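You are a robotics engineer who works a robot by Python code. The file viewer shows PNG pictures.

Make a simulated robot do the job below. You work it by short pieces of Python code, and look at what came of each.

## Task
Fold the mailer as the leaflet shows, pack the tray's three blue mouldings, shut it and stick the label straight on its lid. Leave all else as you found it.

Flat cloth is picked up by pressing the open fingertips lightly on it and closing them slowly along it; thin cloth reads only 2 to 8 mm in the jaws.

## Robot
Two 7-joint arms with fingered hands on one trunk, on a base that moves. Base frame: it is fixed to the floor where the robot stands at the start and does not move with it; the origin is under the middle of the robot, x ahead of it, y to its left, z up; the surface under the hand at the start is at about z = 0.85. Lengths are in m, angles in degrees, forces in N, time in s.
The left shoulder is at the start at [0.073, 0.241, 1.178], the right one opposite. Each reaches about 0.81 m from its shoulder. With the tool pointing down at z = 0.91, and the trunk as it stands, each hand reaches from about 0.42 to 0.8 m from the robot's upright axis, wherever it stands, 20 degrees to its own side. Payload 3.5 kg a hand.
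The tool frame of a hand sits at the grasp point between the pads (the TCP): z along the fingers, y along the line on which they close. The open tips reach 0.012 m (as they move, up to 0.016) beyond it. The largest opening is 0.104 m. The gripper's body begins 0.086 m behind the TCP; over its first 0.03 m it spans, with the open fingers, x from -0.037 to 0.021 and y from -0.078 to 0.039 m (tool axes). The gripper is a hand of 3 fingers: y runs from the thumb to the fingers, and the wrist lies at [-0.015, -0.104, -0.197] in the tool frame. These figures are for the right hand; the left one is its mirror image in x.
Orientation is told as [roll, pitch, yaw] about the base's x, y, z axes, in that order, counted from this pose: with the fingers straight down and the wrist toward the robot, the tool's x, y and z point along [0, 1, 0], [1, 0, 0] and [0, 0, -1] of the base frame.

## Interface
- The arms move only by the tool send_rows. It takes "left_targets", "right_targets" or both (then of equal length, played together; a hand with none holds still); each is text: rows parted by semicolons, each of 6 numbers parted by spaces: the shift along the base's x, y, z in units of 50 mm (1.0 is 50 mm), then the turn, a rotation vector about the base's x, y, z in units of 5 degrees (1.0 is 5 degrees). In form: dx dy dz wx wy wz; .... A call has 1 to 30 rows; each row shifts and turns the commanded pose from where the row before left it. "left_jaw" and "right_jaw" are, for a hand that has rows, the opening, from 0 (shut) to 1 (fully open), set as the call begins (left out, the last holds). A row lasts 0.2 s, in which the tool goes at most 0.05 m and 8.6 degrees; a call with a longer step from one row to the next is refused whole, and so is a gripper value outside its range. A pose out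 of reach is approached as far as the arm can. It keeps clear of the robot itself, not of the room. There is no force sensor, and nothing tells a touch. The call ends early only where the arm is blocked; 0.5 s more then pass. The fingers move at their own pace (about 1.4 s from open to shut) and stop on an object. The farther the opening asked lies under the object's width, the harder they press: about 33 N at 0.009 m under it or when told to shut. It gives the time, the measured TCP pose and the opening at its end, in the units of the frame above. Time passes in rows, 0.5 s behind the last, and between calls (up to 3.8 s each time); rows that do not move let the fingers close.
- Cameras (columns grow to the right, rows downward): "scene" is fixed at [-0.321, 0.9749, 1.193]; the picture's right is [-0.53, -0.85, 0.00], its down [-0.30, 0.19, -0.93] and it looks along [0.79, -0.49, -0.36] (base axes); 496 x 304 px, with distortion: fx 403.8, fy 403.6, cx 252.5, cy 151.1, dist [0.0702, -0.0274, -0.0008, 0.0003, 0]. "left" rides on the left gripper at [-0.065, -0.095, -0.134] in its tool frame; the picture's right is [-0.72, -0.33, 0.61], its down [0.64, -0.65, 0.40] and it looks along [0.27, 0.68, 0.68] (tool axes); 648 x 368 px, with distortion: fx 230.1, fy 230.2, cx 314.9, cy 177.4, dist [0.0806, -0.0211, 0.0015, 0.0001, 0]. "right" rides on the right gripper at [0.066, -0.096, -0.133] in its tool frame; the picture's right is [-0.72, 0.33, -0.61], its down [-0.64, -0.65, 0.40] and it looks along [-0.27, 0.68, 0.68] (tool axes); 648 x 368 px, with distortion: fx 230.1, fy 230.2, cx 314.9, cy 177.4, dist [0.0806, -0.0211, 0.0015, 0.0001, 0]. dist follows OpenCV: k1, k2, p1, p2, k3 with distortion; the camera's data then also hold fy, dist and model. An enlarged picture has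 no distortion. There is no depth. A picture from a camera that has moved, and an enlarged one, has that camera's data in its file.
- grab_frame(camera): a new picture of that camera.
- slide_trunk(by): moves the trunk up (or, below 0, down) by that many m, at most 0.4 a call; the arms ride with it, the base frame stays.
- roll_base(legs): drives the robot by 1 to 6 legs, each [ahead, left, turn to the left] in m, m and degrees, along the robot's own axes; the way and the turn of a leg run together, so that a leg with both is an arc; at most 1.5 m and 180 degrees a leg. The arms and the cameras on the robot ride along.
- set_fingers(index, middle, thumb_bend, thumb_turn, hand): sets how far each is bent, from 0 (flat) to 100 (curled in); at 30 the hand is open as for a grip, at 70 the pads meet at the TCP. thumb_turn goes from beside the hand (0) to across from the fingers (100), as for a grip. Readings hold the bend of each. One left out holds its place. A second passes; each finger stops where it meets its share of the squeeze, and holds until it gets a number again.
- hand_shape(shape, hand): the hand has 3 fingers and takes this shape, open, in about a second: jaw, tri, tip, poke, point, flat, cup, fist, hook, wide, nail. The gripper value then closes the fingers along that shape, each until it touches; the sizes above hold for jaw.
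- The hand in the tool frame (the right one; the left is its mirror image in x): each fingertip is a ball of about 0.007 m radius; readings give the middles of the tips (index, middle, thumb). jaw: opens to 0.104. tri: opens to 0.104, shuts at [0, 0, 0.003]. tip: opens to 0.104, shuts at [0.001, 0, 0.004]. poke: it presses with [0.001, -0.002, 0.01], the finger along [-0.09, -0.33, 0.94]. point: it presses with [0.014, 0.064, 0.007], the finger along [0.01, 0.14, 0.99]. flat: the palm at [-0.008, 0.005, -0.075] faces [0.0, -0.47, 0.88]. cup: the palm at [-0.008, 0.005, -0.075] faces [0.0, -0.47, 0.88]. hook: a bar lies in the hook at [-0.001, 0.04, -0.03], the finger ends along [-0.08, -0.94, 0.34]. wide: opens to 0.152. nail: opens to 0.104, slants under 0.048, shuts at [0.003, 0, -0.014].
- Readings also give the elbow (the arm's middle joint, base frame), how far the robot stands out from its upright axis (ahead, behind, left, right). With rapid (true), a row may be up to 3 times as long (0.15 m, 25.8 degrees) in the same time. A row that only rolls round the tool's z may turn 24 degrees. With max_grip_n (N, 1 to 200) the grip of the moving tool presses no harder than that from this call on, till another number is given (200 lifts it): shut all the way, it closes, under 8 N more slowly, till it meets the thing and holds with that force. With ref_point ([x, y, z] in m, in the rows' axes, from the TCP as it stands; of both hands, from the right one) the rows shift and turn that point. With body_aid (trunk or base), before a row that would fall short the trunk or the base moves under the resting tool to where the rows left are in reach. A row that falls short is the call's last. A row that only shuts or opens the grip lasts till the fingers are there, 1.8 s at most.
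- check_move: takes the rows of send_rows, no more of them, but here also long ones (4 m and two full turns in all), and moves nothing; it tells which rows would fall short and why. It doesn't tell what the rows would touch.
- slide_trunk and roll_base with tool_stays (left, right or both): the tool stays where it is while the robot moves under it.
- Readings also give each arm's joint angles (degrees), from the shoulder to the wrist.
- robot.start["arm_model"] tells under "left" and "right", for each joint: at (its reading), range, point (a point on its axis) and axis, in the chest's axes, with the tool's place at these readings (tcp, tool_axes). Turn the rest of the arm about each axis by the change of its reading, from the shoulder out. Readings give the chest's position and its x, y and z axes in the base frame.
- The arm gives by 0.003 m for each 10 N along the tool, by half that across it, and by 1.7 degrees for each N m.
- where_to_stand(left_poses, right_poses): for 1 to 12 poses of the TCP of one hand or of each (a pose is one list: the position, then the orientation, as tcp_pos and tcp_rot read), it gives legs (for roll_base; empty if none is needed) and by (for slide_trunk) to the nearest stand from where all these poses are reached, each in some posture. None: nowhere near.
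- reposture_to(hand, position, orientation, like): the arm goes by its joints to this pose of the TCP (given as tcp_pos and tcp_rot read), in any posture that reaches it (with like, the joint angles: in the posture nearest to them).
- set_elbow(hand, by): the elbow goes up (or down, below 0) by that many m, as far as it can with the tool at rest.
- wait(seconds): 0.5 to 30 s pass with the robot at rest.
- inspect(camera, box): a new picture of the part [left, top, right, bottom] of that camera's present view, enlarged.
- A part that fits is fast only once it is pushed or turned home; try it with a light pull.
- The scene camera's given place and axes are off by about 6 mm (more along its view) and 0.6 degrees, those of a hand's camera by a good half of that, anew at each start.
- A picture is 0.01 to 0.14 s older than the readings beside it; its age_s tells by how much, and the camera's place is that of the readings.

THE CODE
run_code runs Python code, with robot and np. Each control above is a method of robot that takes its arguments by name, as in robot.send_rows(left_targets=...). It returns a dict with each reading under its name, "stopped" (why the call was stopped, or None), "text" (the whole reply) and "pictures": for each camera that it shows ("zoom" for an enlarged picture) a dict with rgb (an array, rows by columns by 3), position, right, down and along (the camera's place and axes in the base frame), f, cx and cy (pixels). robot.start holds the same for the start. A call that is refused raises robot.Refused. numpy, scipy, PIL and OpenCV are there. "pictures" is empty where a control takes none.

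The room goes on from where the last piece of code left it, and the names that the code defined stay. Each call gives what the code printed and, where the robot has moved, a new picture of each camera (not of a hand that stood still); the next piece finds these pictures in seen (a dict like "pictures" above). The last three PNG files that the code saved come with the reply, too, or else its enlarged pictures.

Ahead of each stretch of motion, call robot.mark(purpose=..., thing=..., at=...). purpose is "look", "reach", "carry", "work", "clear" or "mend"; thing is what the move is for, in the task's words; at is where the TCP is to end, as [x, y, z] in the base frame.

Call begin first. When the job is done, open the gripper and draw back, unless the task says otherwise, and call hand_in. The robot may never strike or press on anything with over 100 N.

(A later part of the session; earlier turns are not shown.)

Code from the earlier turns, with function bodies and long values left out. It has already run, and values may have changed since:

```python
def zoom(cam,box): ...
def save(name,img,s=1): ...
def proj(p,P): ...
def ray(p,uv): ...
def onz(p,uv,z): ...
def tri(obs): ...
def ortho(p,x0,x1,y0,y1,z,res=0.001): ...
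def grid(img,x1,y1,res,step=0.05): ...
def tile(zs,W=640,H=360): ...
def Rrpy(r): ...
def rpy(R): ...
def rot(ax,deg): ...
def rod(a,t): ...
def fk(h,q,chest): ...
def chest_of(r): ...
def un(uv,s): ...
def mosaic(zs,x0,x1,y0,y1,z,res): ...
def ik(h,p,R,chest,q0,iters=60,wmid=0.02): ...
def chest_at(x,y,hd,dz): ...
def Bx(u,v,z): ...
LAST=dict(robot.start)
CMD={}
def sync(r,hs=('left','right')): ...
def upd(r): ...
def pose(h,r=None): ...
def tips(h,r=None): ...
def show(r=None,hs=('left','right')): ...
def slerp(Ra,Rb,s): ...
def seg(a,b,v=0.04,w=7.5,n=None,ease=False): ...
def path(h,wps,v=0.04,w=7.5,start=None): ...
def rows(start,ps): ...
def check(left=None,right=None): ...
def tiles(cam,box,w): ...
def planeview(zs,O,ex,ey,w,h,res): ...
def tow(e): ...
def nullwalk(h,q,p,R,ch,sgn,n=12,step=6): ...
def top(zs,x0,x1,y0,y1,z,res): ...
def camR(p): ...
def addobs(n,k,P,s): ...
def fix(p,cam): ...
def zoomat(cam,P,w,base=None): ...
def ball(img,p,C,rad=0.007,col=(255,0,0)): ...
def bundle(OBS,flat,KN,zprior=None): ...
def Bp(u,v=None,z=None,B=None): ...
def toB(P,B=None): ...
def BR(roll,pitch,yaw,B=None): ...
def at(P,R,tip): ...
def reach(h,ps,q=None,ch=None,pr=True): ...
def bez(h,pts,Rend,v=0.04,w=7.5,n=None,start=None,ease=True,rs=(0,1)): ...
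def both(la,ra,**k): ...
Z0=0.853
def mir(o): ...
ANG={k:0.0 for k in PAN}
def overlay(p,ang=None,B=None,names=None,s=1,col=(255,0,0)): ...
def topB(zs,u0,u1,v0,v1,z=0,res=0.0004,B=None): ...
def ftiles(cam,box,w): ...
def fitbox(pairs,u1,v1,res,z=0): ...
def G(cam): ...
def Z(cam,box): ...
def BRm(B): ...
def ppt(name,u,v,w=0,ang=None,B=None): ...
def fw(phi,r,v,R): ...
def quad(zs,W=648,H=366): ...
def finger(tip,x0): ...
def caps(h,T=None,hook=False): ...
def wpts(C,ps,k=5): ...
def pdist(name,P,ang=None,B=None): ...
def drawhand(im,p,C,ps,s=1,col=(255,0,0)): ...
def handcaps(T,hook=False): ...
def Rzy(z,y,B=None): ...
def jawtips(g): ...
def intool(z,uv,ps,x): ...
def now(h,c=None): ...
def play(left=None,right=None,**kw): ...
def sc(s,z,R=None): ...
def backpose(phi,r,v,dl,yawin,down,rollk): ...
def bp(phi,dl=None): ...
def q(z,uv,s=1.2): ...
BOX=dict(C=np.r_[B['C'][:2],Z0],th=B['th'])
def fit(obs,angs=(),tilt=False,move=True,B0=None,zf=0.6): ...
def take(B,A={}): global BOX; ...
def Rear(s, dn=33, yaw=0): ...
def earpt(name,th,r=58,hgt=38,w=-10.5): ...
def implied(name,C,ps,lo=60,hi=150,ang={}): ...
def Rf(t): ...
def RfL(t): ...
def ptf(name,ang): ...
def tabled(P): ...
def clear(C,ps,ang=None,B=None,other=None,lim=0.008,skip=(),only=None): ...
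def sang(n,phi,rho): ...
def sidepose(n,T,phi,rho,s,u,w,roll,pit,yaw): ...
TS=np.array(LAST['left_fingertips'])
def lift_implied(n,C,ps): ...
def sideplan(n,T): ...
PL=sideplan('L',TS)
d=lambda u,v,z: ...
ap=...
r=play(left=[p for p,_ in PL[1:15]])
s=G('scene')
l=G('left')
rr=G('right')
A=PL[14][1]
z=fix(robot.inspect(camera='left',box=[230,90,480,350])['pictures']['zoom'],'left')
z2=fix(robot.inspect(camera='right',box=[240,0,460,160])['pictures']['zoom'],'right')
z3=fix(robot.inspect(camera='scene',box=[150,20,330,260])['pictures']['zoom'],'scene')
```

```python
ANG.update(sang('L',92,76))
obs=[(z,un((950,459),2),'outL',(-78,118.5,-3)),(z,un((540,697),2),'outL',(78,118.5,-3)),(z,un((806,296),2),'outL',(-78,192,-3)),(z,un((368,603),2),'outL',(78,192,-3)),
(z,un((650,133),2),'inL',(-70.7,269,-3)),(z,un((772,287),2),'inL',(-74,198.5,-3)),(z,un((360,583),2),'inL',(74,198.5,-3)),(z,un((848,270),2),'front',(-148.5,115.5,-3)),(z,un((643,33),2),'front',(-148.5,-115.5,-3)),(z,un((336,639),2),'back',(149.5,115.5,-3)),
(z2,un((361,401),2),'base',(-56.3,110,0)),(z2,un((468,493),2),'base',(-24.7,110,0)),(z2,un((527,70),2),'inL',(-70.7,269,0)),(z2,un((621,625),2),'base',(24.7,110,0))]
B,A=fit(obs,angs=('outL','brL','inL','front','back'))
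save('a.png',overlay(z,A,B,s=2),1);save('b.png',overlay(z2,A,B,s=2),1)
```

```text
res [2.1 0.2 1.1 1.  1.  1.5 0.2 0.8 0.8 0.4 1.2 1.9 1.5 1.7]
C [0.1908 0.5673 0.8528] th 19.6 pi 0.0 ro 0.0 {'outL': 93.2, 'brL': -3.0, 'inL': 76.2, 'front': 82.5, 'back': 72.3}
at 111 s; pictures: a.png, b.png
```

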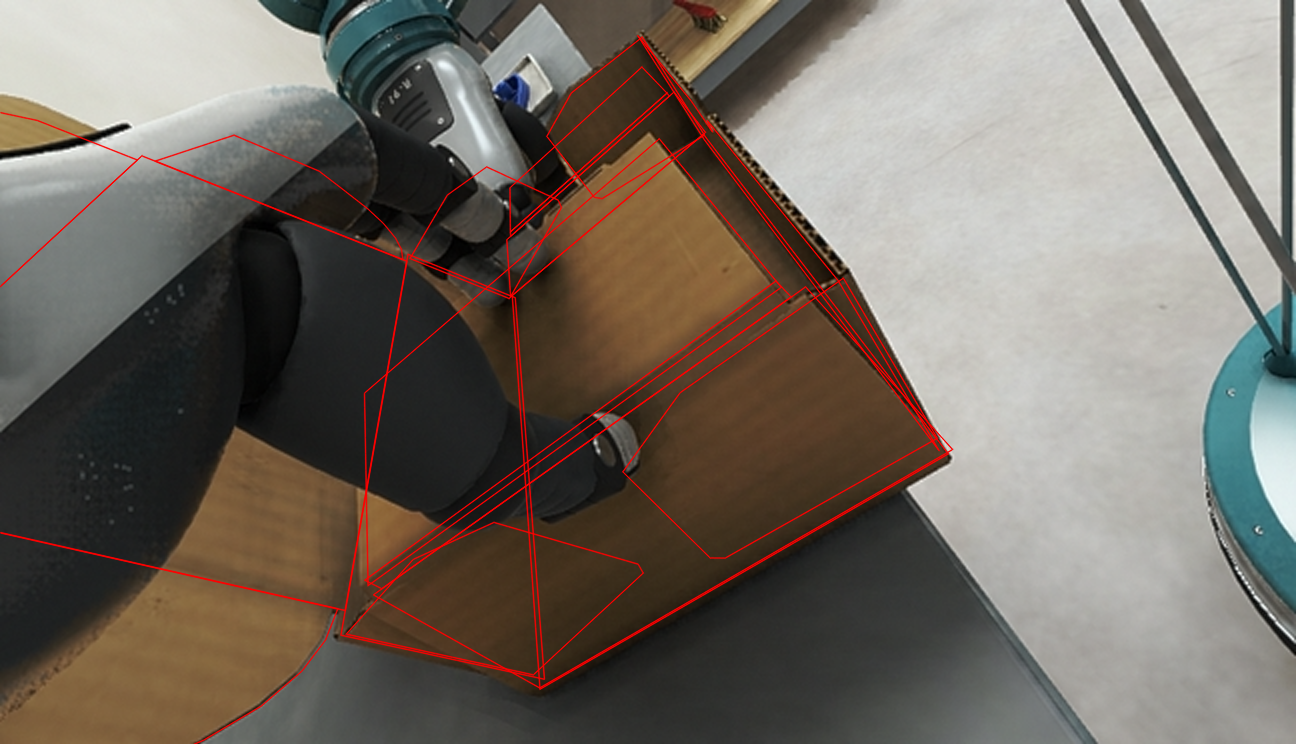

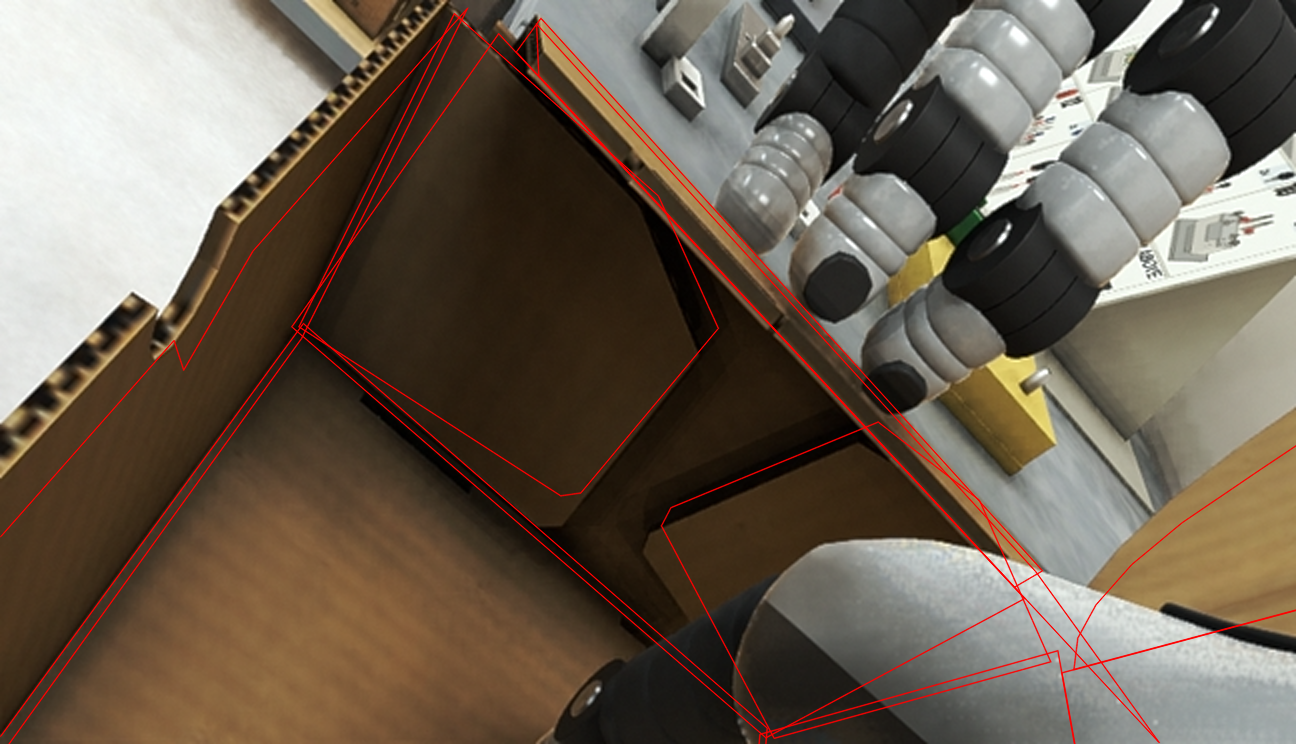

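```python
take(B,{'front':82.5,'back':72.3}); ANG.update(sang('L',93,74))
print(np.round(toB(tips('left'))*1000,1), np.round(toB(tips('right'))*1000,1))
TL_=np.array(LAST['left_fingertips']);print(TL_,TS)
print('cmd tips',np.round(toB(CMD['left'][0]+np.array(TS)@CMD['left'][1].T)*1000,1))
def rollplan(n,T,K,vth=0.1275,phi=90.5):
    sg=1 if n=='L' else -1;T=np.array(T);P=[]
    for rho,pit,u,yaw in K:
        def vt(s): 
            p,R=sidepose(n,T,phi,rho,s,u,-11,0,pit,yaw);return sg*toB(p+R@T[2])[1]
        a,b=vt(45),vt(55);s=45+10*(vth-a)/(b-a)
        P.append((sidepose(n,T,phi,rho,s,u,-11,0,pit,yaw),sang(n,phi,rho)));print('rho',rho,'s %.0f'%s,(toB(P[-1][0][0]+T@P[-1][0][1].T)[1:]*1000).round(1).tolist())
    return P
P2=rollplan('L',TS,[(88,-15,-12,88),(100,-9,-10,89),(111,-2,-8,90),(121,5,-7,90),(130,12,-6,90),(137,17,-6,90)])
CL=caps('left',TS); CR=caps('right')
for p,a in P2: print(clear(CL,p,a,other=(CR,pose('right')),lim=0.004))
print(check(left=[p for p,_ in P2]))
```

```text
[[-21.1  63.2 102. ]
 [ -5.8  64.  100.9]
 [-22.1 128.   80.6]] [[ -1.8   3.5  10.2]
 [ 13.3   2.1   9.9]
 [ -5.8 -61.4   9.8]]
[[-0.0048  0.0493  0.0035]
 [ 0.0106  0.0489  0.0046]
 [-0.0023 -0.019   0.0027]] [[-0.006   0.0494  0.0043]
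 [ 0.0106  0.0489  0.0046]
 [-0.0023 -0.019   0.0027]]
cmd tips [[-21.4  64.9  99.4]
 [ -4.9  66.   99. ]
 [-20.9 130.2  78.6]]
rho 88 s 52 [[-3.7, 61.9, 87.3], [-18.9, 127.5, 71.5]]
rho 100 s 52 [[-1.7, 60.4, 75.8], [-15.8, 127.5, 67.1]]
rho 111 s 53 [[0.3, 59.6, 64.8], [-12.6, 127.5, 64.3]]
rho 121 s 56 [[1.3, 60.0, 54.0], [-11.6, 127.5, 61.9]]
rho 130 s 59 [[2.3, 61.5, 43.8], [-10.6, 127.5, 59.7]]
rho 137 s 62 [[2.3, 63.1, 34.9], [-10.6, 127.5, 56.6]]
{'thumb3-feL': 1.3, 'thumb3-outL': 0.3, 'thumb3-brL': 0.9, 'index3-inL': 0.9, 'middle3-inL': 0.5}
{'thumb3-feL': -1.0, 'thumb3-outL': 0.3, 'thumb3-brL': 2.6, 'index3-inL': 1.0, 'middle3-inL': 0.4}
{'thumb3-feL': -1.9, 'thumb3-outL': 0.3, 'thumb3-brL': 2.6, 'index3-inL': 0.9, 'middle3-inL': 0.5}
{'thumb3-feL': -2.2, 'thumb3-outL': 0.3, 'thumb3-brL': 1.8, 'index3-inL': 0.9, 'middle3-inL': 0.5}
{'thumb3-feL': -2.0, 'thumb2-outL': 1.3, 'thumb3-outL': -0.3, 'thumb2-brL': 0.8, 'thumb3-brL': 0.7, 'index3-inL': 1.0, 'middle3-inL': 0.4}
{'thumb3-feL': -2.7, 'thumb2-outL': -2.5, 'thumb3-outL': -2.0, 'thumb2-brL': -2.8, 'thumb3-brL': -1.1, 'index3-inL': 1.0, 'middle3-inL': 0.4, 'thumb2-inL': 1.9, 'middle2-other': 2.4}
every row is in reach
left fingertips at the last pose, as now bent (base frame): [[0.157, 0.62, 0.887], [0.174, 0.624, 0.886], [0.139, 0.683, 0.908]]
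{'stopped': None, 'text': 'every row is in reach\nleft fingertips at the last pose, as now bent (base frame): [[0.157, 0.62, 0.887], [0.174, 0.624, 0.886], [0.139, 0.683, 0.908]]', 'every row is in reach': '', 'left fingertips at the last pose, as now bent (base frame)': [[0.157, 0.62, 0.887], [0.174, 0.624, 0.886], [0.139, 0.683, 0.908]], 'pictures': {}}
at 111 s; pictures: scene
```

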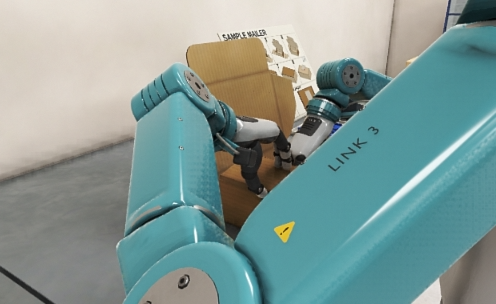

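```python
robot.mark(purpose='work',thing='mailer: left inner panel',at=[float(x) for x in P2[4][0][0]])
r=play(left=[p for p,_ in P2[:5]]); show(r)
print(np.round(toB(tips('left'))*1000,1))
A=P2[4][1]
z=fix(robot.inspect(camera='left',box=[230,90,480,350])['pictures']['zoom'],'left')
z2=fix(robot.inspect(camera='right',box=[240,0,460,160])['pictures']['zoom'],'right')
def gam(im,g=0.6): return np.clip(im.astype(float)**g*255**(1-g),0,255).astype(np.uint8)
def ov(p,A=None,B=None,s=2,g=0.7,**kw): return overlay({**p,'rgb':gam(p['rgb'],g)},A,B,s=s,**kw)
save('a.png',ov(z,A),1);save('b.png',ov(z2,A),1)
```

```text
STOPPED stopped in row 5 (left hand): the arm was blocked; the commanded pose is now the measured one
t: 112.4
left_tcp_pos: [0.1487, 0.6577, 0.9377]
left_tcp_rot: [0.8, 3.0, -71.3]
left_finger_gap: 0.058
left_shape: fingers
left_bend: [36.0, 29.0, 50.0, 100.0]
left_fingertips: [[-0.0063, 0.0511, 0.0032], [0.0157, 0.0621, 0.0016], [-0.0028, -0.0215, 0.0032]]
left_joint angles: [51.0, 37.1, -46.2, 116.1, 78.9, -84.4, -31.3]
left_elbow: [-0.089, 0.8902, 1.0412]
right_tcp_pos: [0.1993, 0.5403, 0.8656]
right_tcp_rot: [-0.4, -0.6, 102.0]
right_finger_gap: 0.0508
right_shape: jaw
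right_bend: [51.0, 51.0, 51.0, 99.0]
right_fingertips: [[0.0048, 0.0316, 0.003], [-0.0103, 0.0322, 0.0034], [0.0033, -0.0324, 0.0027]]
right_joint angles: [38.8, 24.5, -47.5, 111.1, 56.9, -76.8, -23.2]
right_elbow: [0.159
t 112.4 stopped stopped in row 5 (left hand): the arm was blocked; the commanded pose is now the measured one
left [0.1487 0.6577 0.9377] [  0.8   3.  -71.3] err mm [ 2.  -9.  26.3] deg [-8.2 -3.7 -1. ] gap 0.058 fingers [36.0, 29.0, 50.0, 100.0]
   q [51.0, 37.1, -46.2, 116.1, 78.9, -84.4, -31.3] tips [[-0.0063, 0.0511, 0.0032], [0.0157, 0.0621, 0.0016], [-0.0028, -0.0215, 0.0032]]
t 112.4 stopped stopped in row 5 (left hand): the arm was blocked; the commanded pose is now the measured one
left [0.1487 0.6577 0.9377] [  0.8   3.  -71.3] err mm [ 2.  -9.  26.3] deg [-8.2 -3.7 -1. ] gap 0.058 fingers [36.0, 29.0, 50.0, 100.0]
   q [51.0, 37.1, -46.2, 116.1, 78.9, -84.4, -31.3] tips [[-0.0063, 0.0511, 0.0032], [0.0157, 0.0621, 0.0016], [-0.0028, -0.0215, 0.0032]]
right [0.1993 0.5403 0.8656] [ -0.4  -0.6 102. ] err mm [1.5 1.5 4.6] deg [-0.3 -0.5  0.2] gap 0.0508 jaw [51.0, 51.0, 51.0, 99.0]
   q [38.8, 24.5, -47.5, 111.1, 56.9, -76.8, -23.2] tips [[0.0048, 0.0316, 0.003], [-0.0103, 0.0322, 0.0034], [0.0033, -0.0324, 0.0027]]
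[[-16.4  48.5  78.7]
 [  5.4  37.1  80.1]
 [-11.8 120.9  82.6]]
at 113 s; pictures: scene, left, a.png, b.png
```

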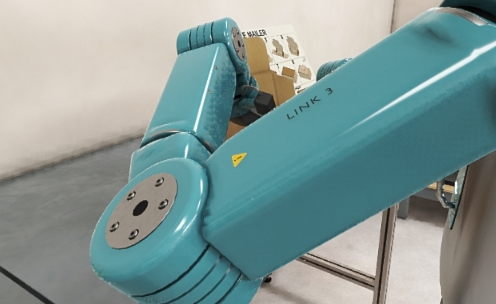

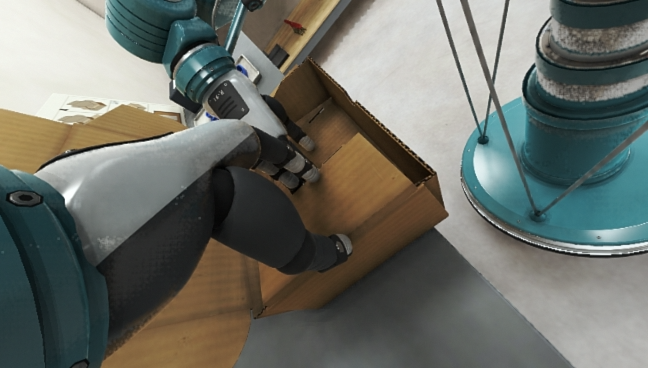

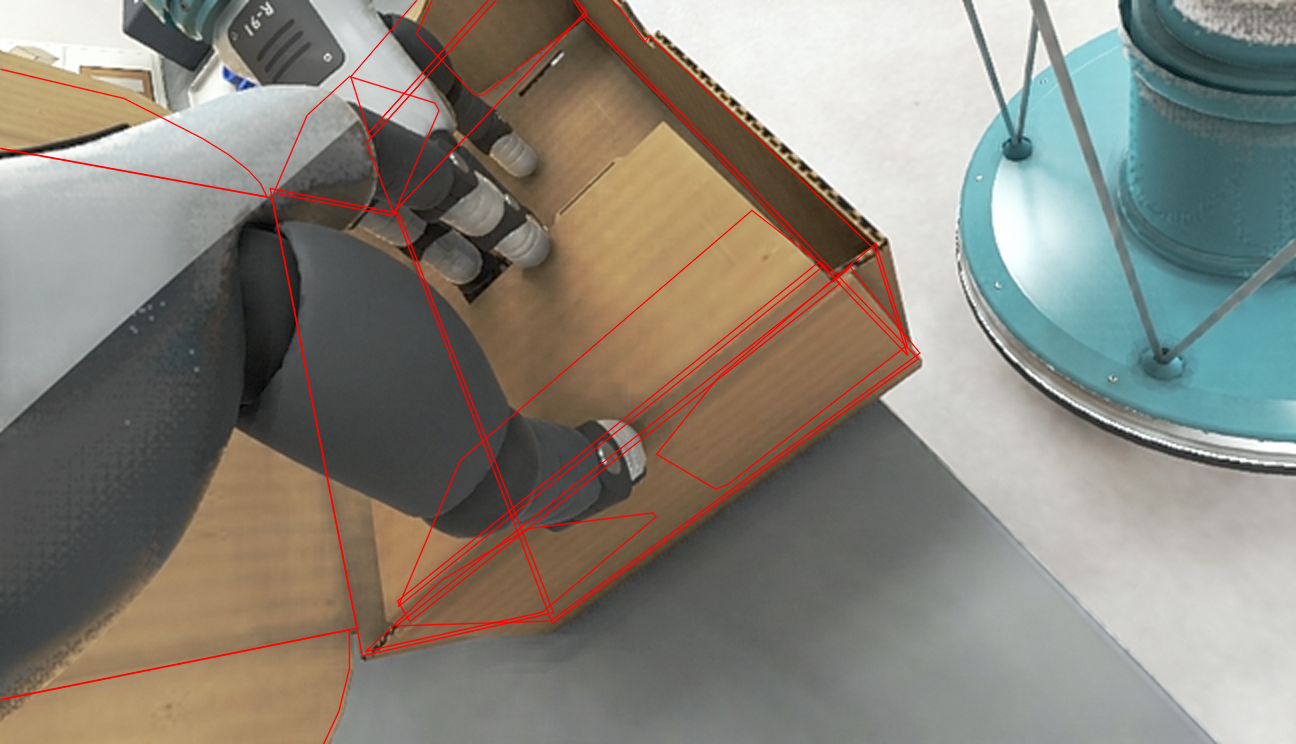

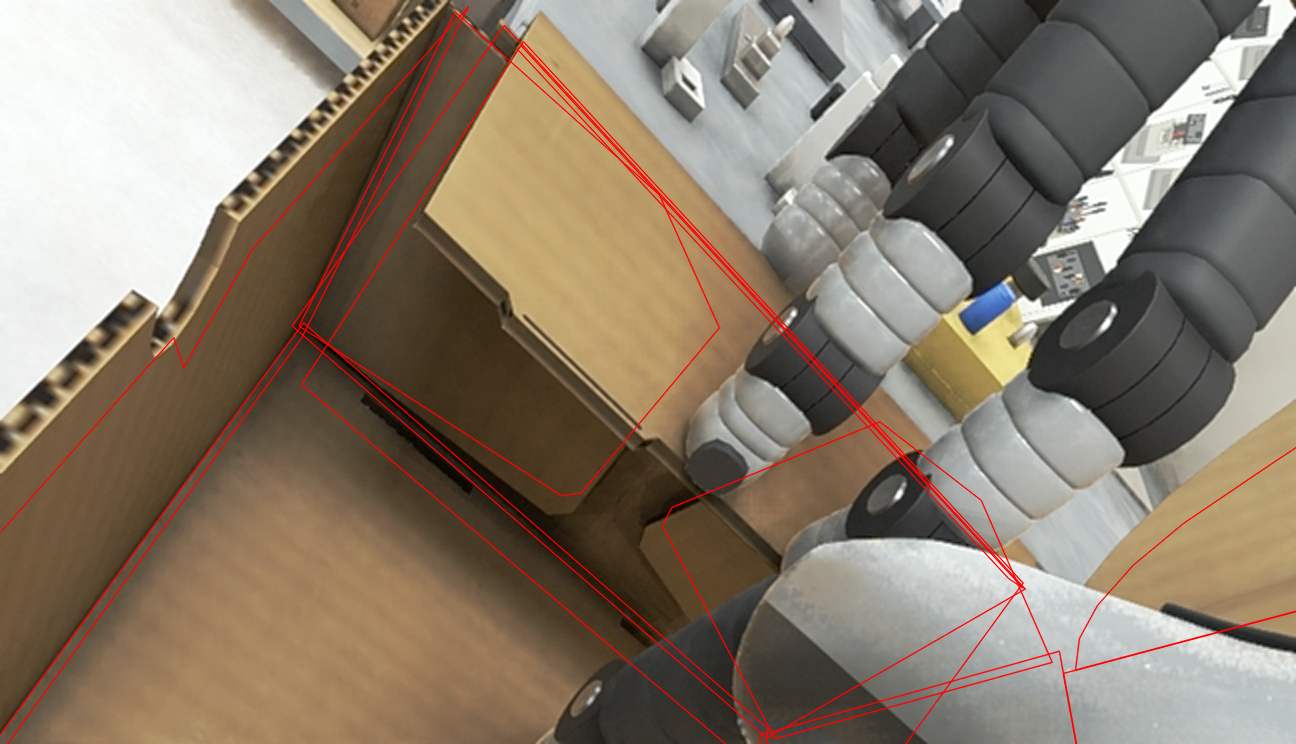

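```python
print(LAST['left_tcp_pos'], CMD['left'][0], rpy(CMD['left'][1]))
r=robot.check_move(left_targets='0 0 0 0 0 0'); print(r['text'])
za=fix(robot.inspect(camera='left',box=[250,130,390,290])['pictures']['zoom'],'left')
zb=fix(robot.inspect(camera='left',box=[220,250,330,330])['pictures']['zoom'],'left')
zc=fix(robot.inspect(camera='left',box=[380,150,470,230])['pictures']['zoom'],'left')
save('a.png',gam(za['rgb']),2);save('b.png',gam(zb['rgb']),2);save('c.png',gam(zc['rgb']),2)
print([ (j['range']) for j in robot.start['arm_model']['left']['joints']] if 'joints' in robot.start['arm_model']['left'] else robot.start['arm_model']['left'])
```

```text
[0.1487, 0.6577, 0.9377] [0.1467 0.6667 0.9114] [  0.      12.     -70.4258]
every row is in reach
left fingertips at the last pose, as now bent (base frame): [[0.158, 0.609, 0.928], [0.181, 0.607, 0.929], [0.14, 0.678, 0.934]]
{'at': [-3.2, 56.63, 51.96, 138.66, 74.34, -104.66, 20.64], 'range': [[-66.0, 170.0], [-23.0, 147.0], [-147.0, 147.0], [2.0, 144.0], [-164.0, 164.0], [-115.0, 115.0], [-172.0, 172.0]], 'point': [[0.02, 0.1735, 0.0], [0.02, 0.2405, 0.0], [0.0172, 0.3161, -0.0497], [0.0295, 0.5048, -0.1477], [0.0834, 0.4997, -0.0714], [0.1693, 0.4352, 0.0845], [0.2085, 0.4351, 0.0459]], 'axis': [[0.0, -1.0, 0.0], [0.9984, 0.0, -0.0559], [0.0307, -0.8352, 0.5491], [0.7576, -0.3389, -0.5578], [-0.4538, 0.3408, -0.8234], [-0.2472, -0.9358, -0.2512], [-0.7135, 0.0004, 0.7007]], 'slides': [False, False, False, False, False, False, False], 'tcp': [0.3018, 0.42, -0.0951], 'tool_axes': [[0.0003, 1.0, -0.0003], [0.989, -0.0002, 0.1481], [0.1481, -0.0004, -0.989]]}
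at 113 s; pictures: scene, a.png, b.png, c.png
```

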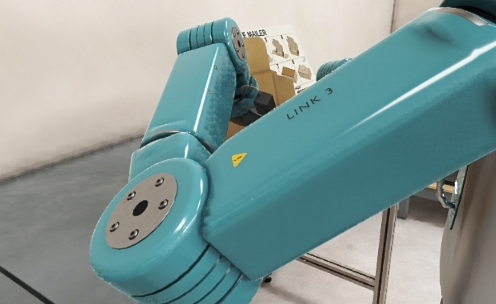

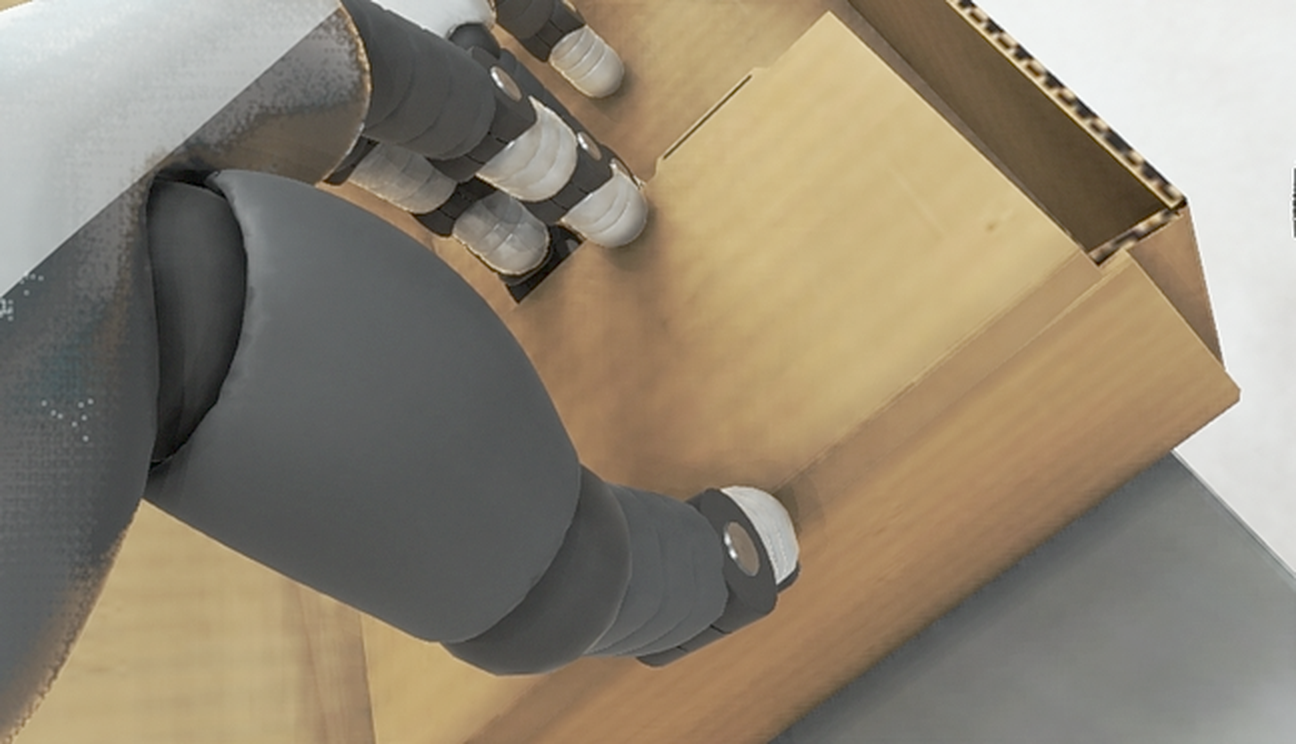

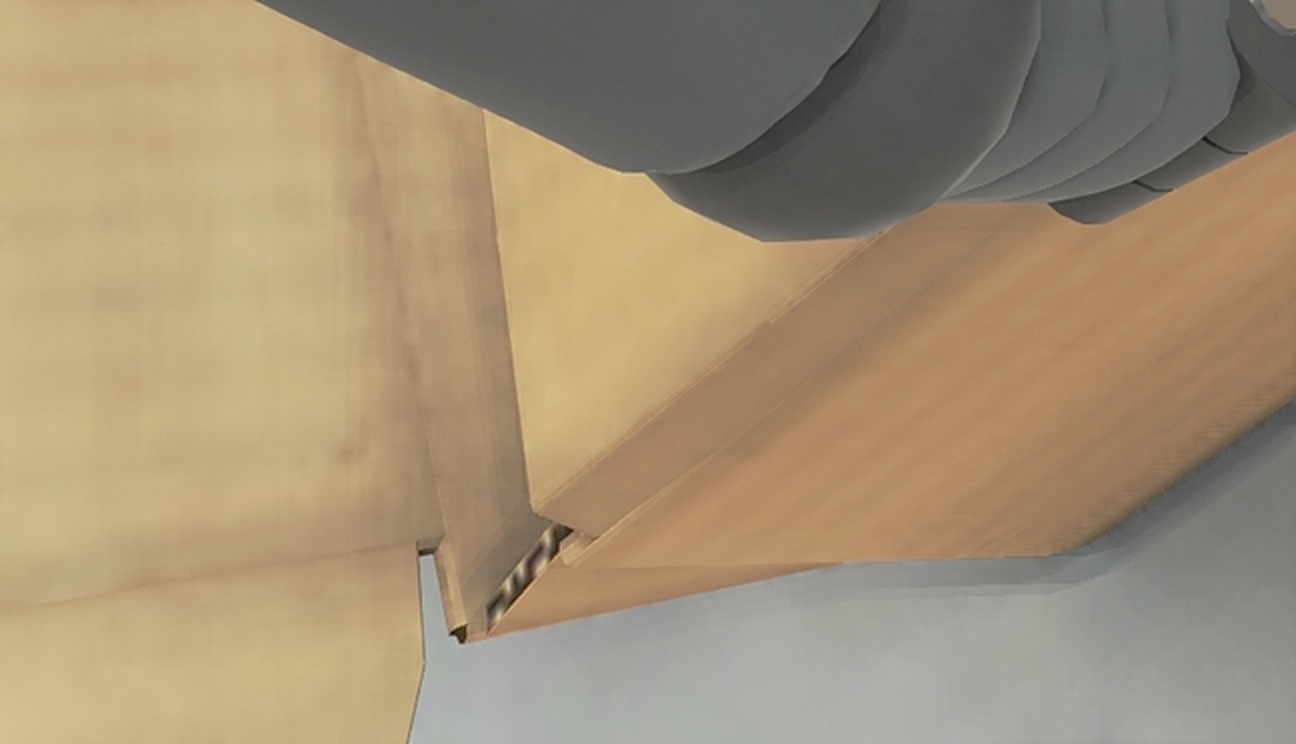

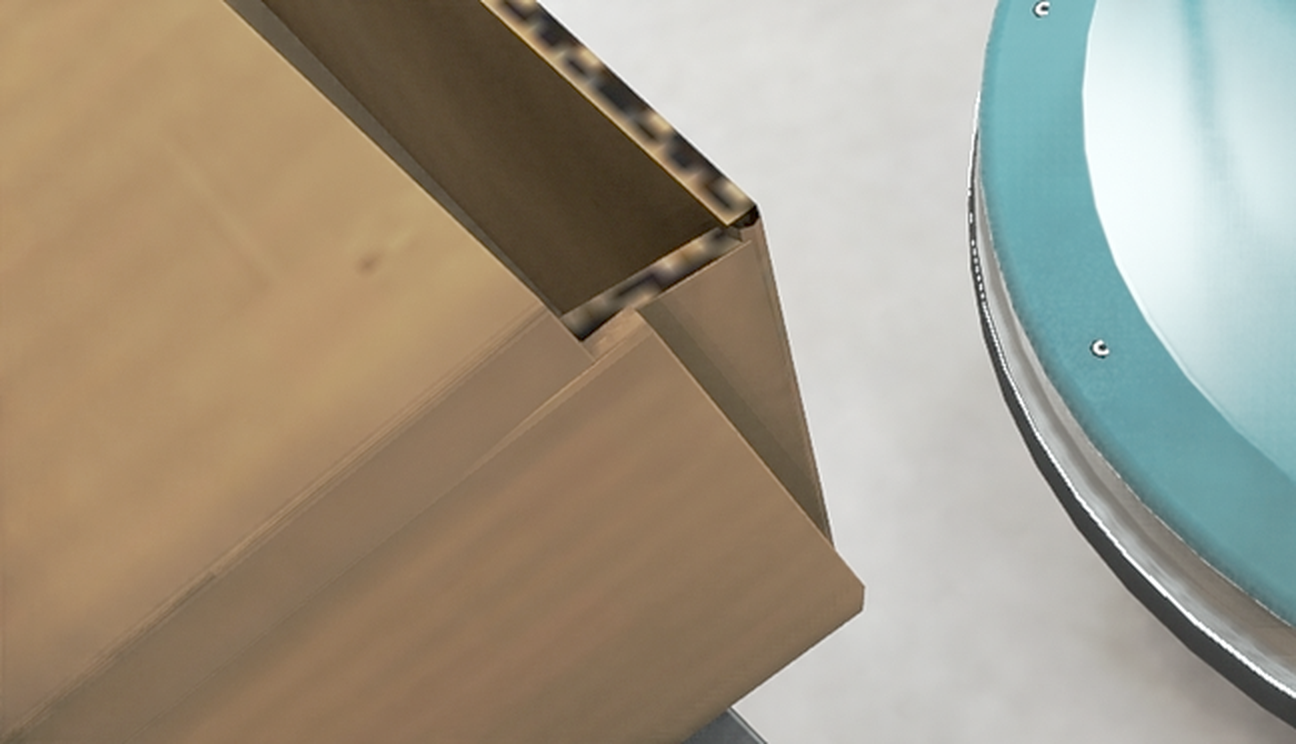

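```python
CLn=caps('left');CRn=caps('right')
pl,Rl=pose('left');pr,Rr=pose('right')
for n,a,b,r_ in CLn: print('L',n,(toB(pl+Rl@a)*1000).round(0),(toB(pl+Rl@b)*1000).round(0),r_)
for n,a,b,r_ in CRn: print('R',n,(toB(pr+Rr@a)*1000).round(0),(toB(pr+Rr@b)*1000).round(0),r_)
obs=[(zc,un((862,600),2),'outL',(-78,118.5,-3)),(zb,un((1060,555),2),'outL',(78,118.5,-3)),(zc,un((637,311),2),'outL',(-78,192,-3)),(zb,un((567,566),2),'outL',(78,192,-3)),
(za,un((830,11),2),'inL',(-70.7,269,-3)),(zc,un((541,300),2),'inL',(-74,198.5,-3)),(zb,un((532,510),2),'inL',(74,198.5,-3)),(zc,un((758,207),2),'front',(-148.5,115.5,-3)),(zb,un((460,642),2),'back',(149.5,115.5,-3)),
(z2,un((361,401),2),'base',(-56.3,110,0)),(z2,un((468,493),2),'base',(-24.7,110,0)),(z2,un((425,210),2),'inL',(-70.7,269,-3)),(z2,un((621,625),2),'base',(24.7,110,0)),(z2,un((540,12),2),'inL',(-74,198.5,-3))]
B,A=fit(obs,angs=('outL','brL','inL','front','back'))
```

```text
L index1 [-22.  67. 159.] [-20.  40. 121.] 0.0095
L index2 [-20.  40. 121.] [-18.  42.  92.] 0.0092
L index3 [-18.  42.  92.] [-16.  48.  79.] 0.0073
L middle1 [  3.  66. 159.] [  4.  37. 124.] 0.0095
L middle2 [  4.  37. 124.] [ 5. 34. 95.] 0.0092
L middle3 [ 5. 34. 95.] [ 5. 37. 80.] 0.0073
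L thumb1 [-13. 128. 183.] [-13. 125. 140.] 0.015
L thumb2 [-13. 125. 140.] [-12. 123. 105.] 0.0105
L thumb3 [-12. 123. 105.] [-12. 121.  83.] 0.0078
L knuckles [-21.  71. 163.] [  4.  71. 164.] 0.012
L palm [-13.  86. 176.] [ -7. 142. 222.] 0.018
L palm [  3.  86. 176.] [  9. 142. 222.] 0.018
L flange [  4. 153. 238.] [  4. 165. 254.] 0.035
L wrist [  4. 193. 287.] [  4. 198. 295.] 0.046
L cam [-78. 195. 228.] [-80. 201. 234.] 0.018
L bracket [-72. 193. 231.] [-10. 167. 233.] 0.009
R index1 [-9.  1. 89.] [-2. 23. 49.] 0.0095
R index2 [-2. 23. 49.] [-1. 14. 21.] 0.0092
R index3 [-1. 14. 21.] [-2.  4. 10.] 0.0073
R middle1 [16. -2. 89.] [17. 20. 49.] 0.0095
R middle2 [17. 20. 49.] [15. 12. 21.] 0.0092
R middle3 [15. 12. 21.] [13.  2. 10.] 0.0073
R thumb1 [ -9. -63. 109.] [ -9. -61.  68.] 0.015
R thumb2 [ -9. -61.  68.] [ -9. -61.  32.] 0.0105
R thumb3 [ -9. -61.  32.] [ -9. -60.  10.] 0.0078
R knuckles [-8. -4. 93.] [16. -7. 93.] 0.012
R palm [ -3. -21. 105.] [ -5. -80. 147.] 0.018
R palm [ 13. -23. 105.] [ 11. -82. 147.] 0.018
R flange [  4. -93. 162.] [   3. -106.  177.] 0.035
R wrist [  -2. -135.  209.] [  -2. -141.  217.] 0.046
R cam [ -83. -122.  150.] [ -86. -128.  156.] 0.018
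R bracket [ -77. -121.  153.] [ -12. -104.  157.] 0.009
res [1.8 2.9 0.9 1.  0.4 1.1 0.4 0.1 0.  1.3 1.9 1.6 1.4 1.5]
C [0.1913 0.5684 0.8523] th 20.0 pi -0.0 ro 0.0 {'outL': 91.9, 'brL': 4.6, 'inL': 90.1, 'front': 82.0, 'back': 74.6}
at 113 s; pictures: none, as the robot has not moved
```

```python
take(B,{'front':82.0,'back':74.0}); ANG.update(sang('L',92,95))
sync(LAST,('left',))
print('ear corner z',[(t,round(toB(ppt('beL',144.5,162,0,{'back':t,'beL':90}))[2]*1000,1)) for t in (74,80,85,90)])
# right hand to the right back ear
def earpose(th,be=88,l=50,h=52,tilt0=0,dz=0):
    P=ppt('beR',76.5+h,-(115.5+l),-1.5,{'back':th,'beR':be})+[0,0,dz]
    R=rot(Bp(0,1,0)-Bp(0,0,0),-(th-74)-tilt0)@BR(0,0,90)
    return P,R
for th in (74,82,91): 
    p,R=earpose(th,tilt0=3);print(th,(toB(p)*1000).round(1),rpy(R).round(1),(BRm(BOX).T@R[:,2]).round(2))
e0=earpose(74,86,tilt0=3)
pr0=CMD['right'][0]
RP=bez('right',[Bp(0.0,-0.05,0.05),Bp(0.015,-0.055,0.135),Bp(0.04,-0.125,0.135),e0[0]],e0[1],n=11)
CRn=caps('right',jawtips(0.05))
Tn=np.array([[-0.006,0.0494,0.0043],[0.0106,0.0489,0.0046],[-0.002,-0.030,0.003]])
CLn=caps('left',Tn)
pl,Rl=pose('left');ft=Tn[:2].mean(0)
f0=toB(pl+Rl@ft);print('f0',f0*1000)
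lb=at(Bp(f0[0],0.0515,0.0835),BR(0,-14,-90),ft);print('tips',(toB(lb[0]+Tn@lb[1].T)*1000).round(1))
for p in RP: print((toB(p[0])*1000).round(0),clear(CRn,p,other=(CLn,lb),lim=0.006))
print(check(right=RP)['text'])
EP=[earpose(t,89,tilt0=3) for t in (78,83,88,91)]
C0=caps('right',jawtips(0.003))
for t,p in zip((78,83,88,91),EP): print(clear(C0,p,{'back':t,'beR':89},other=(CLn,lb),lim=0.012), clear(CLn,lb,{'back':t},lim=0.012,only=['lid','wingL','flap','back']))
print(check(right=RP+EP)['text'])
```

```text
ear corner z [(74, np.float64(76.7)), (80, np.float64(73.5)), (85, np.float64(70.3)), (90, np.float64(66.5))]
74 [  42.8 -117.2   62.3] [ -3.   0. 110.] [ 0.05  0.   -1.  ]
82 [  34.3 -117.2   56.9] [-11.   0. 110.] [ 0.19  0.   -0.98]
91 [  25.6 -117.2   49.6] [-20.  -0. 110.] [ 0.34  0.   -0.94]
f0 [-8.2576 49.574  77.7163]
tips [[-16.6  51.3  83.7]
 [  0.   51.7  83.3]
 [-12.6 128.6  65.8]]
[ -3. -34.  18.] {}
[ -1. -40.  34.] {}
[  3. -47.  54.] {}
[  8. -56.  75.] {}
[ 15. -67.  94.] {}
[ 22. -81. 107.] {}
[ 29. -95. 111.] {}
[  35. -107.  106.] {}
[  39. -115.   93.] {}
[  42. -119.   77.] {}
[  43. -119.   62.] {}
every row is in reach
right fingertips at the last pose, as now bent (base frame): [[0.258, 0.5, 0.913], [0.273, 0.505, 0.914], [0.282, 0.439, 0.915]]
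every row is in reach
right fingertips at the last pose, as now bent (base frame): [[0.258, 0.5, 0.913], [0.273, 0.505, 0.914], [0.282, 0.439, 0.915]]
{'index2-beR': 11.0, 'index3-beR': 0.8, 'middle2-beR': 10.8, 'middle3-beR': 0.9, 'thumb2-beR': 3.8, 'thumb3-beR': 0.2} {}
{'index2-beR': 11.0, 'index3-beR': 0.8, 'middle2-beR': 10.8, 'middle3-beR': 0.9, 'thumb2-beR': 3.8, 'thumb3-beR': 0.2} {}
{'index2-beR': 11.0, 'index3-beR': 0.8, 'middle2-beR': 10.8, 'middle3-beR': 0.9, 'thumb2-beR': 3.8, 'thumb3-beR': 0.2} {}
{'index2-beR': 11.0, 'index3-beR': 0.8, 'middle2-beR': 10.8, 'middle3-beR': 0.9, 'thumb2-beR': 3.8, 'thumb3-beR': 0.2} {}
every row is in reach
right fingertips at the last pose, as now bent (base frame): [[0.242, 0.497, 0.899], [0.256, 0.502, 0.905], [0.266, 0.436, 0.901]]
every row is in reach
right fingertips at the last pose, as now bent (base frame): [[0.242, 0.497, 0.899], [0.256, 0.502, 0.905], [0.266, 0.436, 0.901]]
at 113 s; pictures: scene
```

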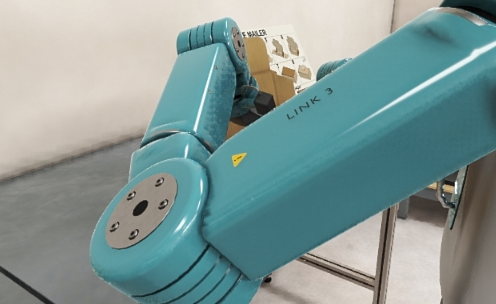

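```python
robot.mark(purpose='mend',thing='mailer: left inner panel',at=[float(x) for x in lb[0]])
r=upd(robot.set_fingers(index=38,middle=38,thumb_bend=53,hand='left')); show(r,('left',))
print((toB(tips('left'))*1000).round(1))
Tn=np.array(LAST['left_fingertips'])
if Tn[1][1]<0.054 and Tn[2][1]<-0.026:
    r=play(left=seg(CMD['left'],lb,n=3)); print((toB(tips('left'))*1000).round(1))
z=fix(robot.inspect(camera='left',box=[230,90,480,350])['pictures']['zoom'],'left')
z2=fix(robot.inspect(camera='right',box=[240,0,460,160])['pictures']['zoom'],'right')
save('a.png',ov(z,sang('L',92,88)),1);save('b.png',ov(z2,sang('L',92,88)),1)
```

```text
t 113.9 stopped None
left [0.1489 0.6598 0.9361] [  0.7   3.5 -71.2] err mm [ 0.2  2.1 -1.6] deg [0.4 0.3 0.1] gap 0.0722 fingers [38.0, 38.0, 48.0, 100.0]
   q [51.0, 36.9, -46.6, 116.1, 78.3, -84.6, -31.0] tips [[-0.0067, 0.0495, 0.0042], [0.0105, 0.048, 0.0062], [0.0019, -0.0387, 0.0017]]
[[-16.3  51.4  75.8]
 [  1.   52.6  74.1]
 [ -5.9 139.1  83.8]]
t 115.3 stopped None
left [0.1476 0.66   0.9281] [  0.  -13.4 -70.2] err mm [ 0.5  1.  -0.8] deg [ 0.6  0.2 -0.2] gap 0.0726 fingers [38.0, 38.0, 48.0, 100.0]
   q [39.1, 41.9, -37.7, 113.5, 89.8, -72.0, -45.1] tips [[-0.0067, 0.0495, 0.0042], [0.0109, 0.0484, 0.0045], [0.0019, -0.0387, 0.0017]]
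[[-16.6  51.9  82.5]
 [  1.   52.8  81.9]
 [ -7.8 138.2  64.5]]
at 115 s; pictures: scene, left, a.png, b.png
```

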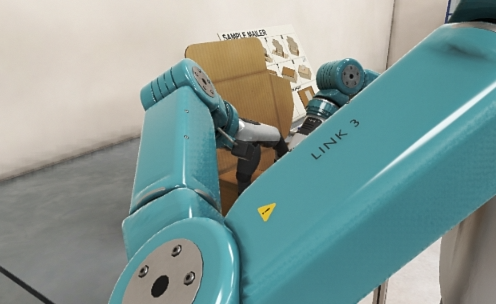

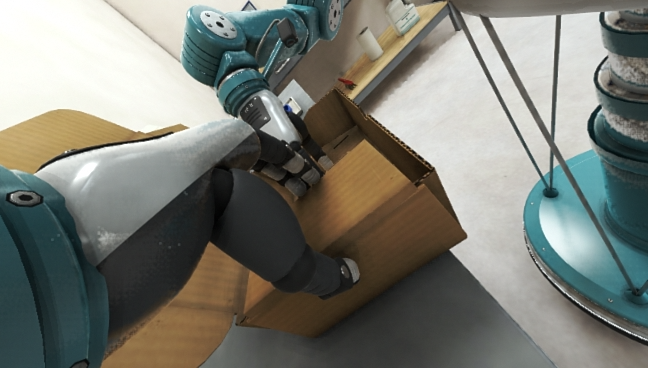

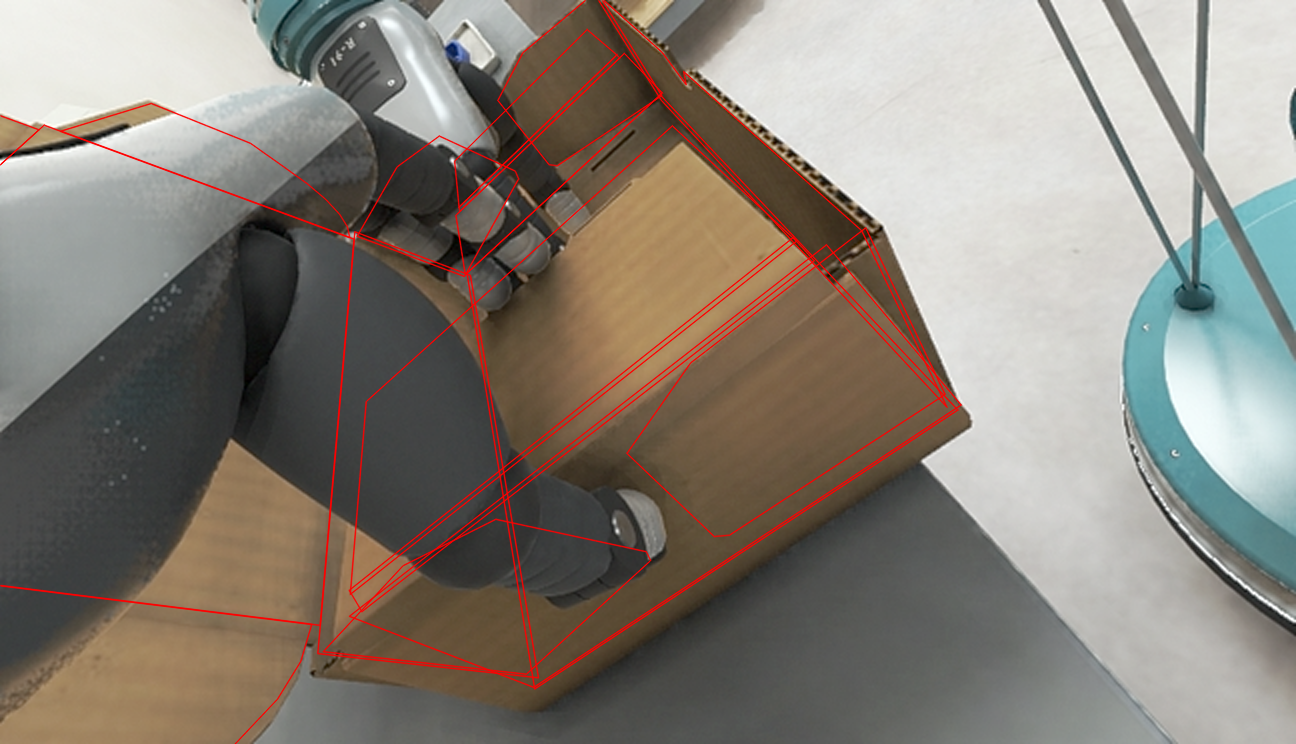

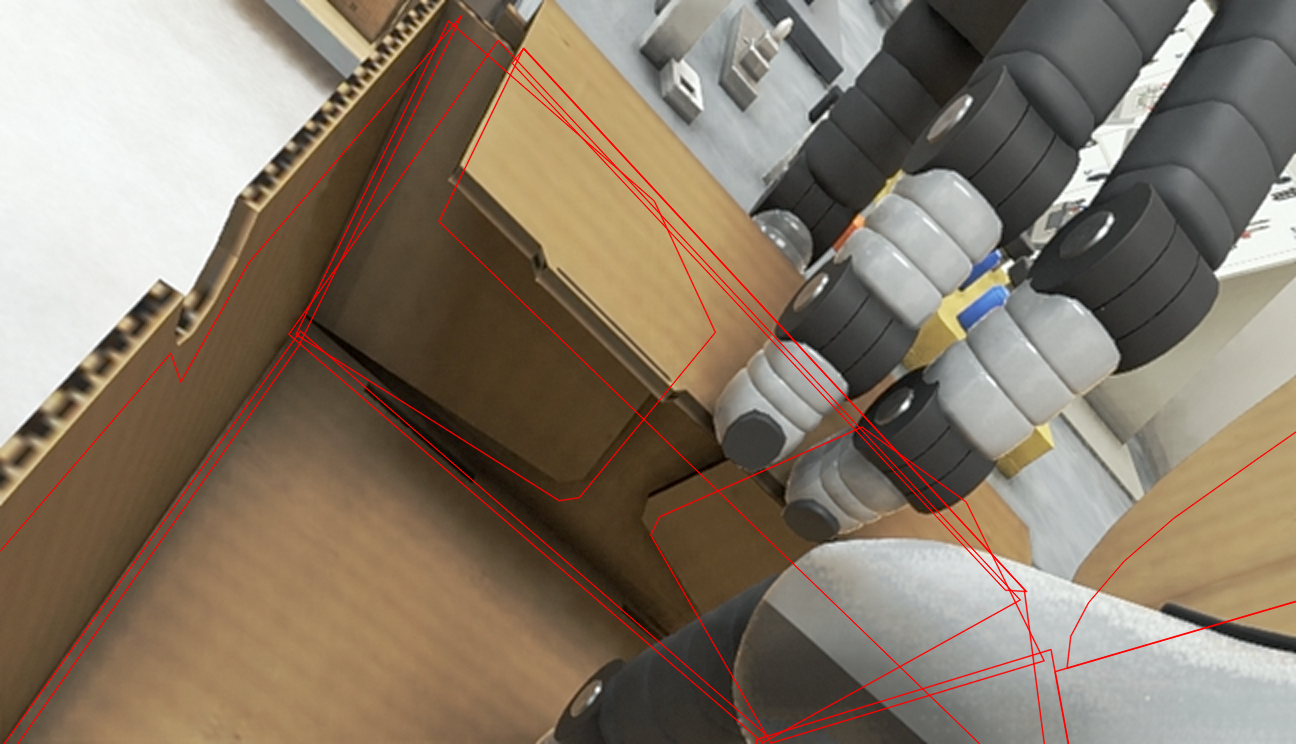

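```python
obs=[(z,un((971,424),2),'outL',(-78,118.5,-3)),(z,un((537,712),2),'outL',(78,118.5,-3)),(z,un((848,273),2),'outL',(-78,192,-3)),(z,un((345,667),2),'outL',(78,192,-3)),
(z,un((682,143),2),'inL',(-70.7,269,-3)),(z,un((882,230),2),'front',(-148.5,115.5,-3)),(z,un((313,676),2),'back',(149.5,115.5,-3)),
(z2,un((366,388),2),'base',(-56.3,110,0)),(z2,un((472,482),2),'base',(-24.7,110,0)),(z2,un((460,166),2),'inL',(-70.7,269,-3)),(z2,un((623,610),2),'base',(24.7,110,0)),(z,un((595,170),2),'base',(-24.7,-112,0))]
B,A=fit(obs,angs=('outL','brL','inL','front','back'))
Bq=dict(C=np.r_[B['C'][:2],Z0],th=B['th'])
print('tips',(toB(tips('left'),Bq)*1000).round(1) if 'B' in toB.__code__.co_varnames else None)
print('edge',(toB(ppt('inL',0,269,-3,A,Bq),Bq)*1000).round(1),'wall top outer',(toB(ppt('outL',0,192,-3,A,Bq),Bq)*1000).round(1))
print('right',(toB(tips('right'),Bq)*1000).round(1))
za=fix(robot.inspect(camera='left',box=[260,150,350,230])['pictures']['zoom'],'left')
zb=fix(robot.inspect(camera='right',box=[340,60,440,140])['pictures']['zoom'],'right')
save('a.png',ov(za,A,B),1);save('b.png',ov(zb,A,B),1)
```

```text
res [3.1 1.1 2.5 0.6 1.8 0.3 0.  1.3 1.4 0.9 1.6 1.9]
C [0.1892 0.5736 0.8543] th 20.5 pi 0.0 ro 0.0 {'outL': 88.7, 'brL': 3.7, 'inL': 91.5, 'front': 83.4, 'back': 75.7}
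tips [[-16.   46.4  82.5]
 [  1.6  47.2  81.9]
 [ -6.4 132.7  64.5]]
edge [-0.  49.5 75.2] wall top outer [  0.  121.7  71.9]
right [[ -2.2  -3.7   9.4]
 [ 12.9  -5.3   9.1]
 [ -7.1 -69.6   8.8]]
at 115 s; pictures: a.png, b.png
```

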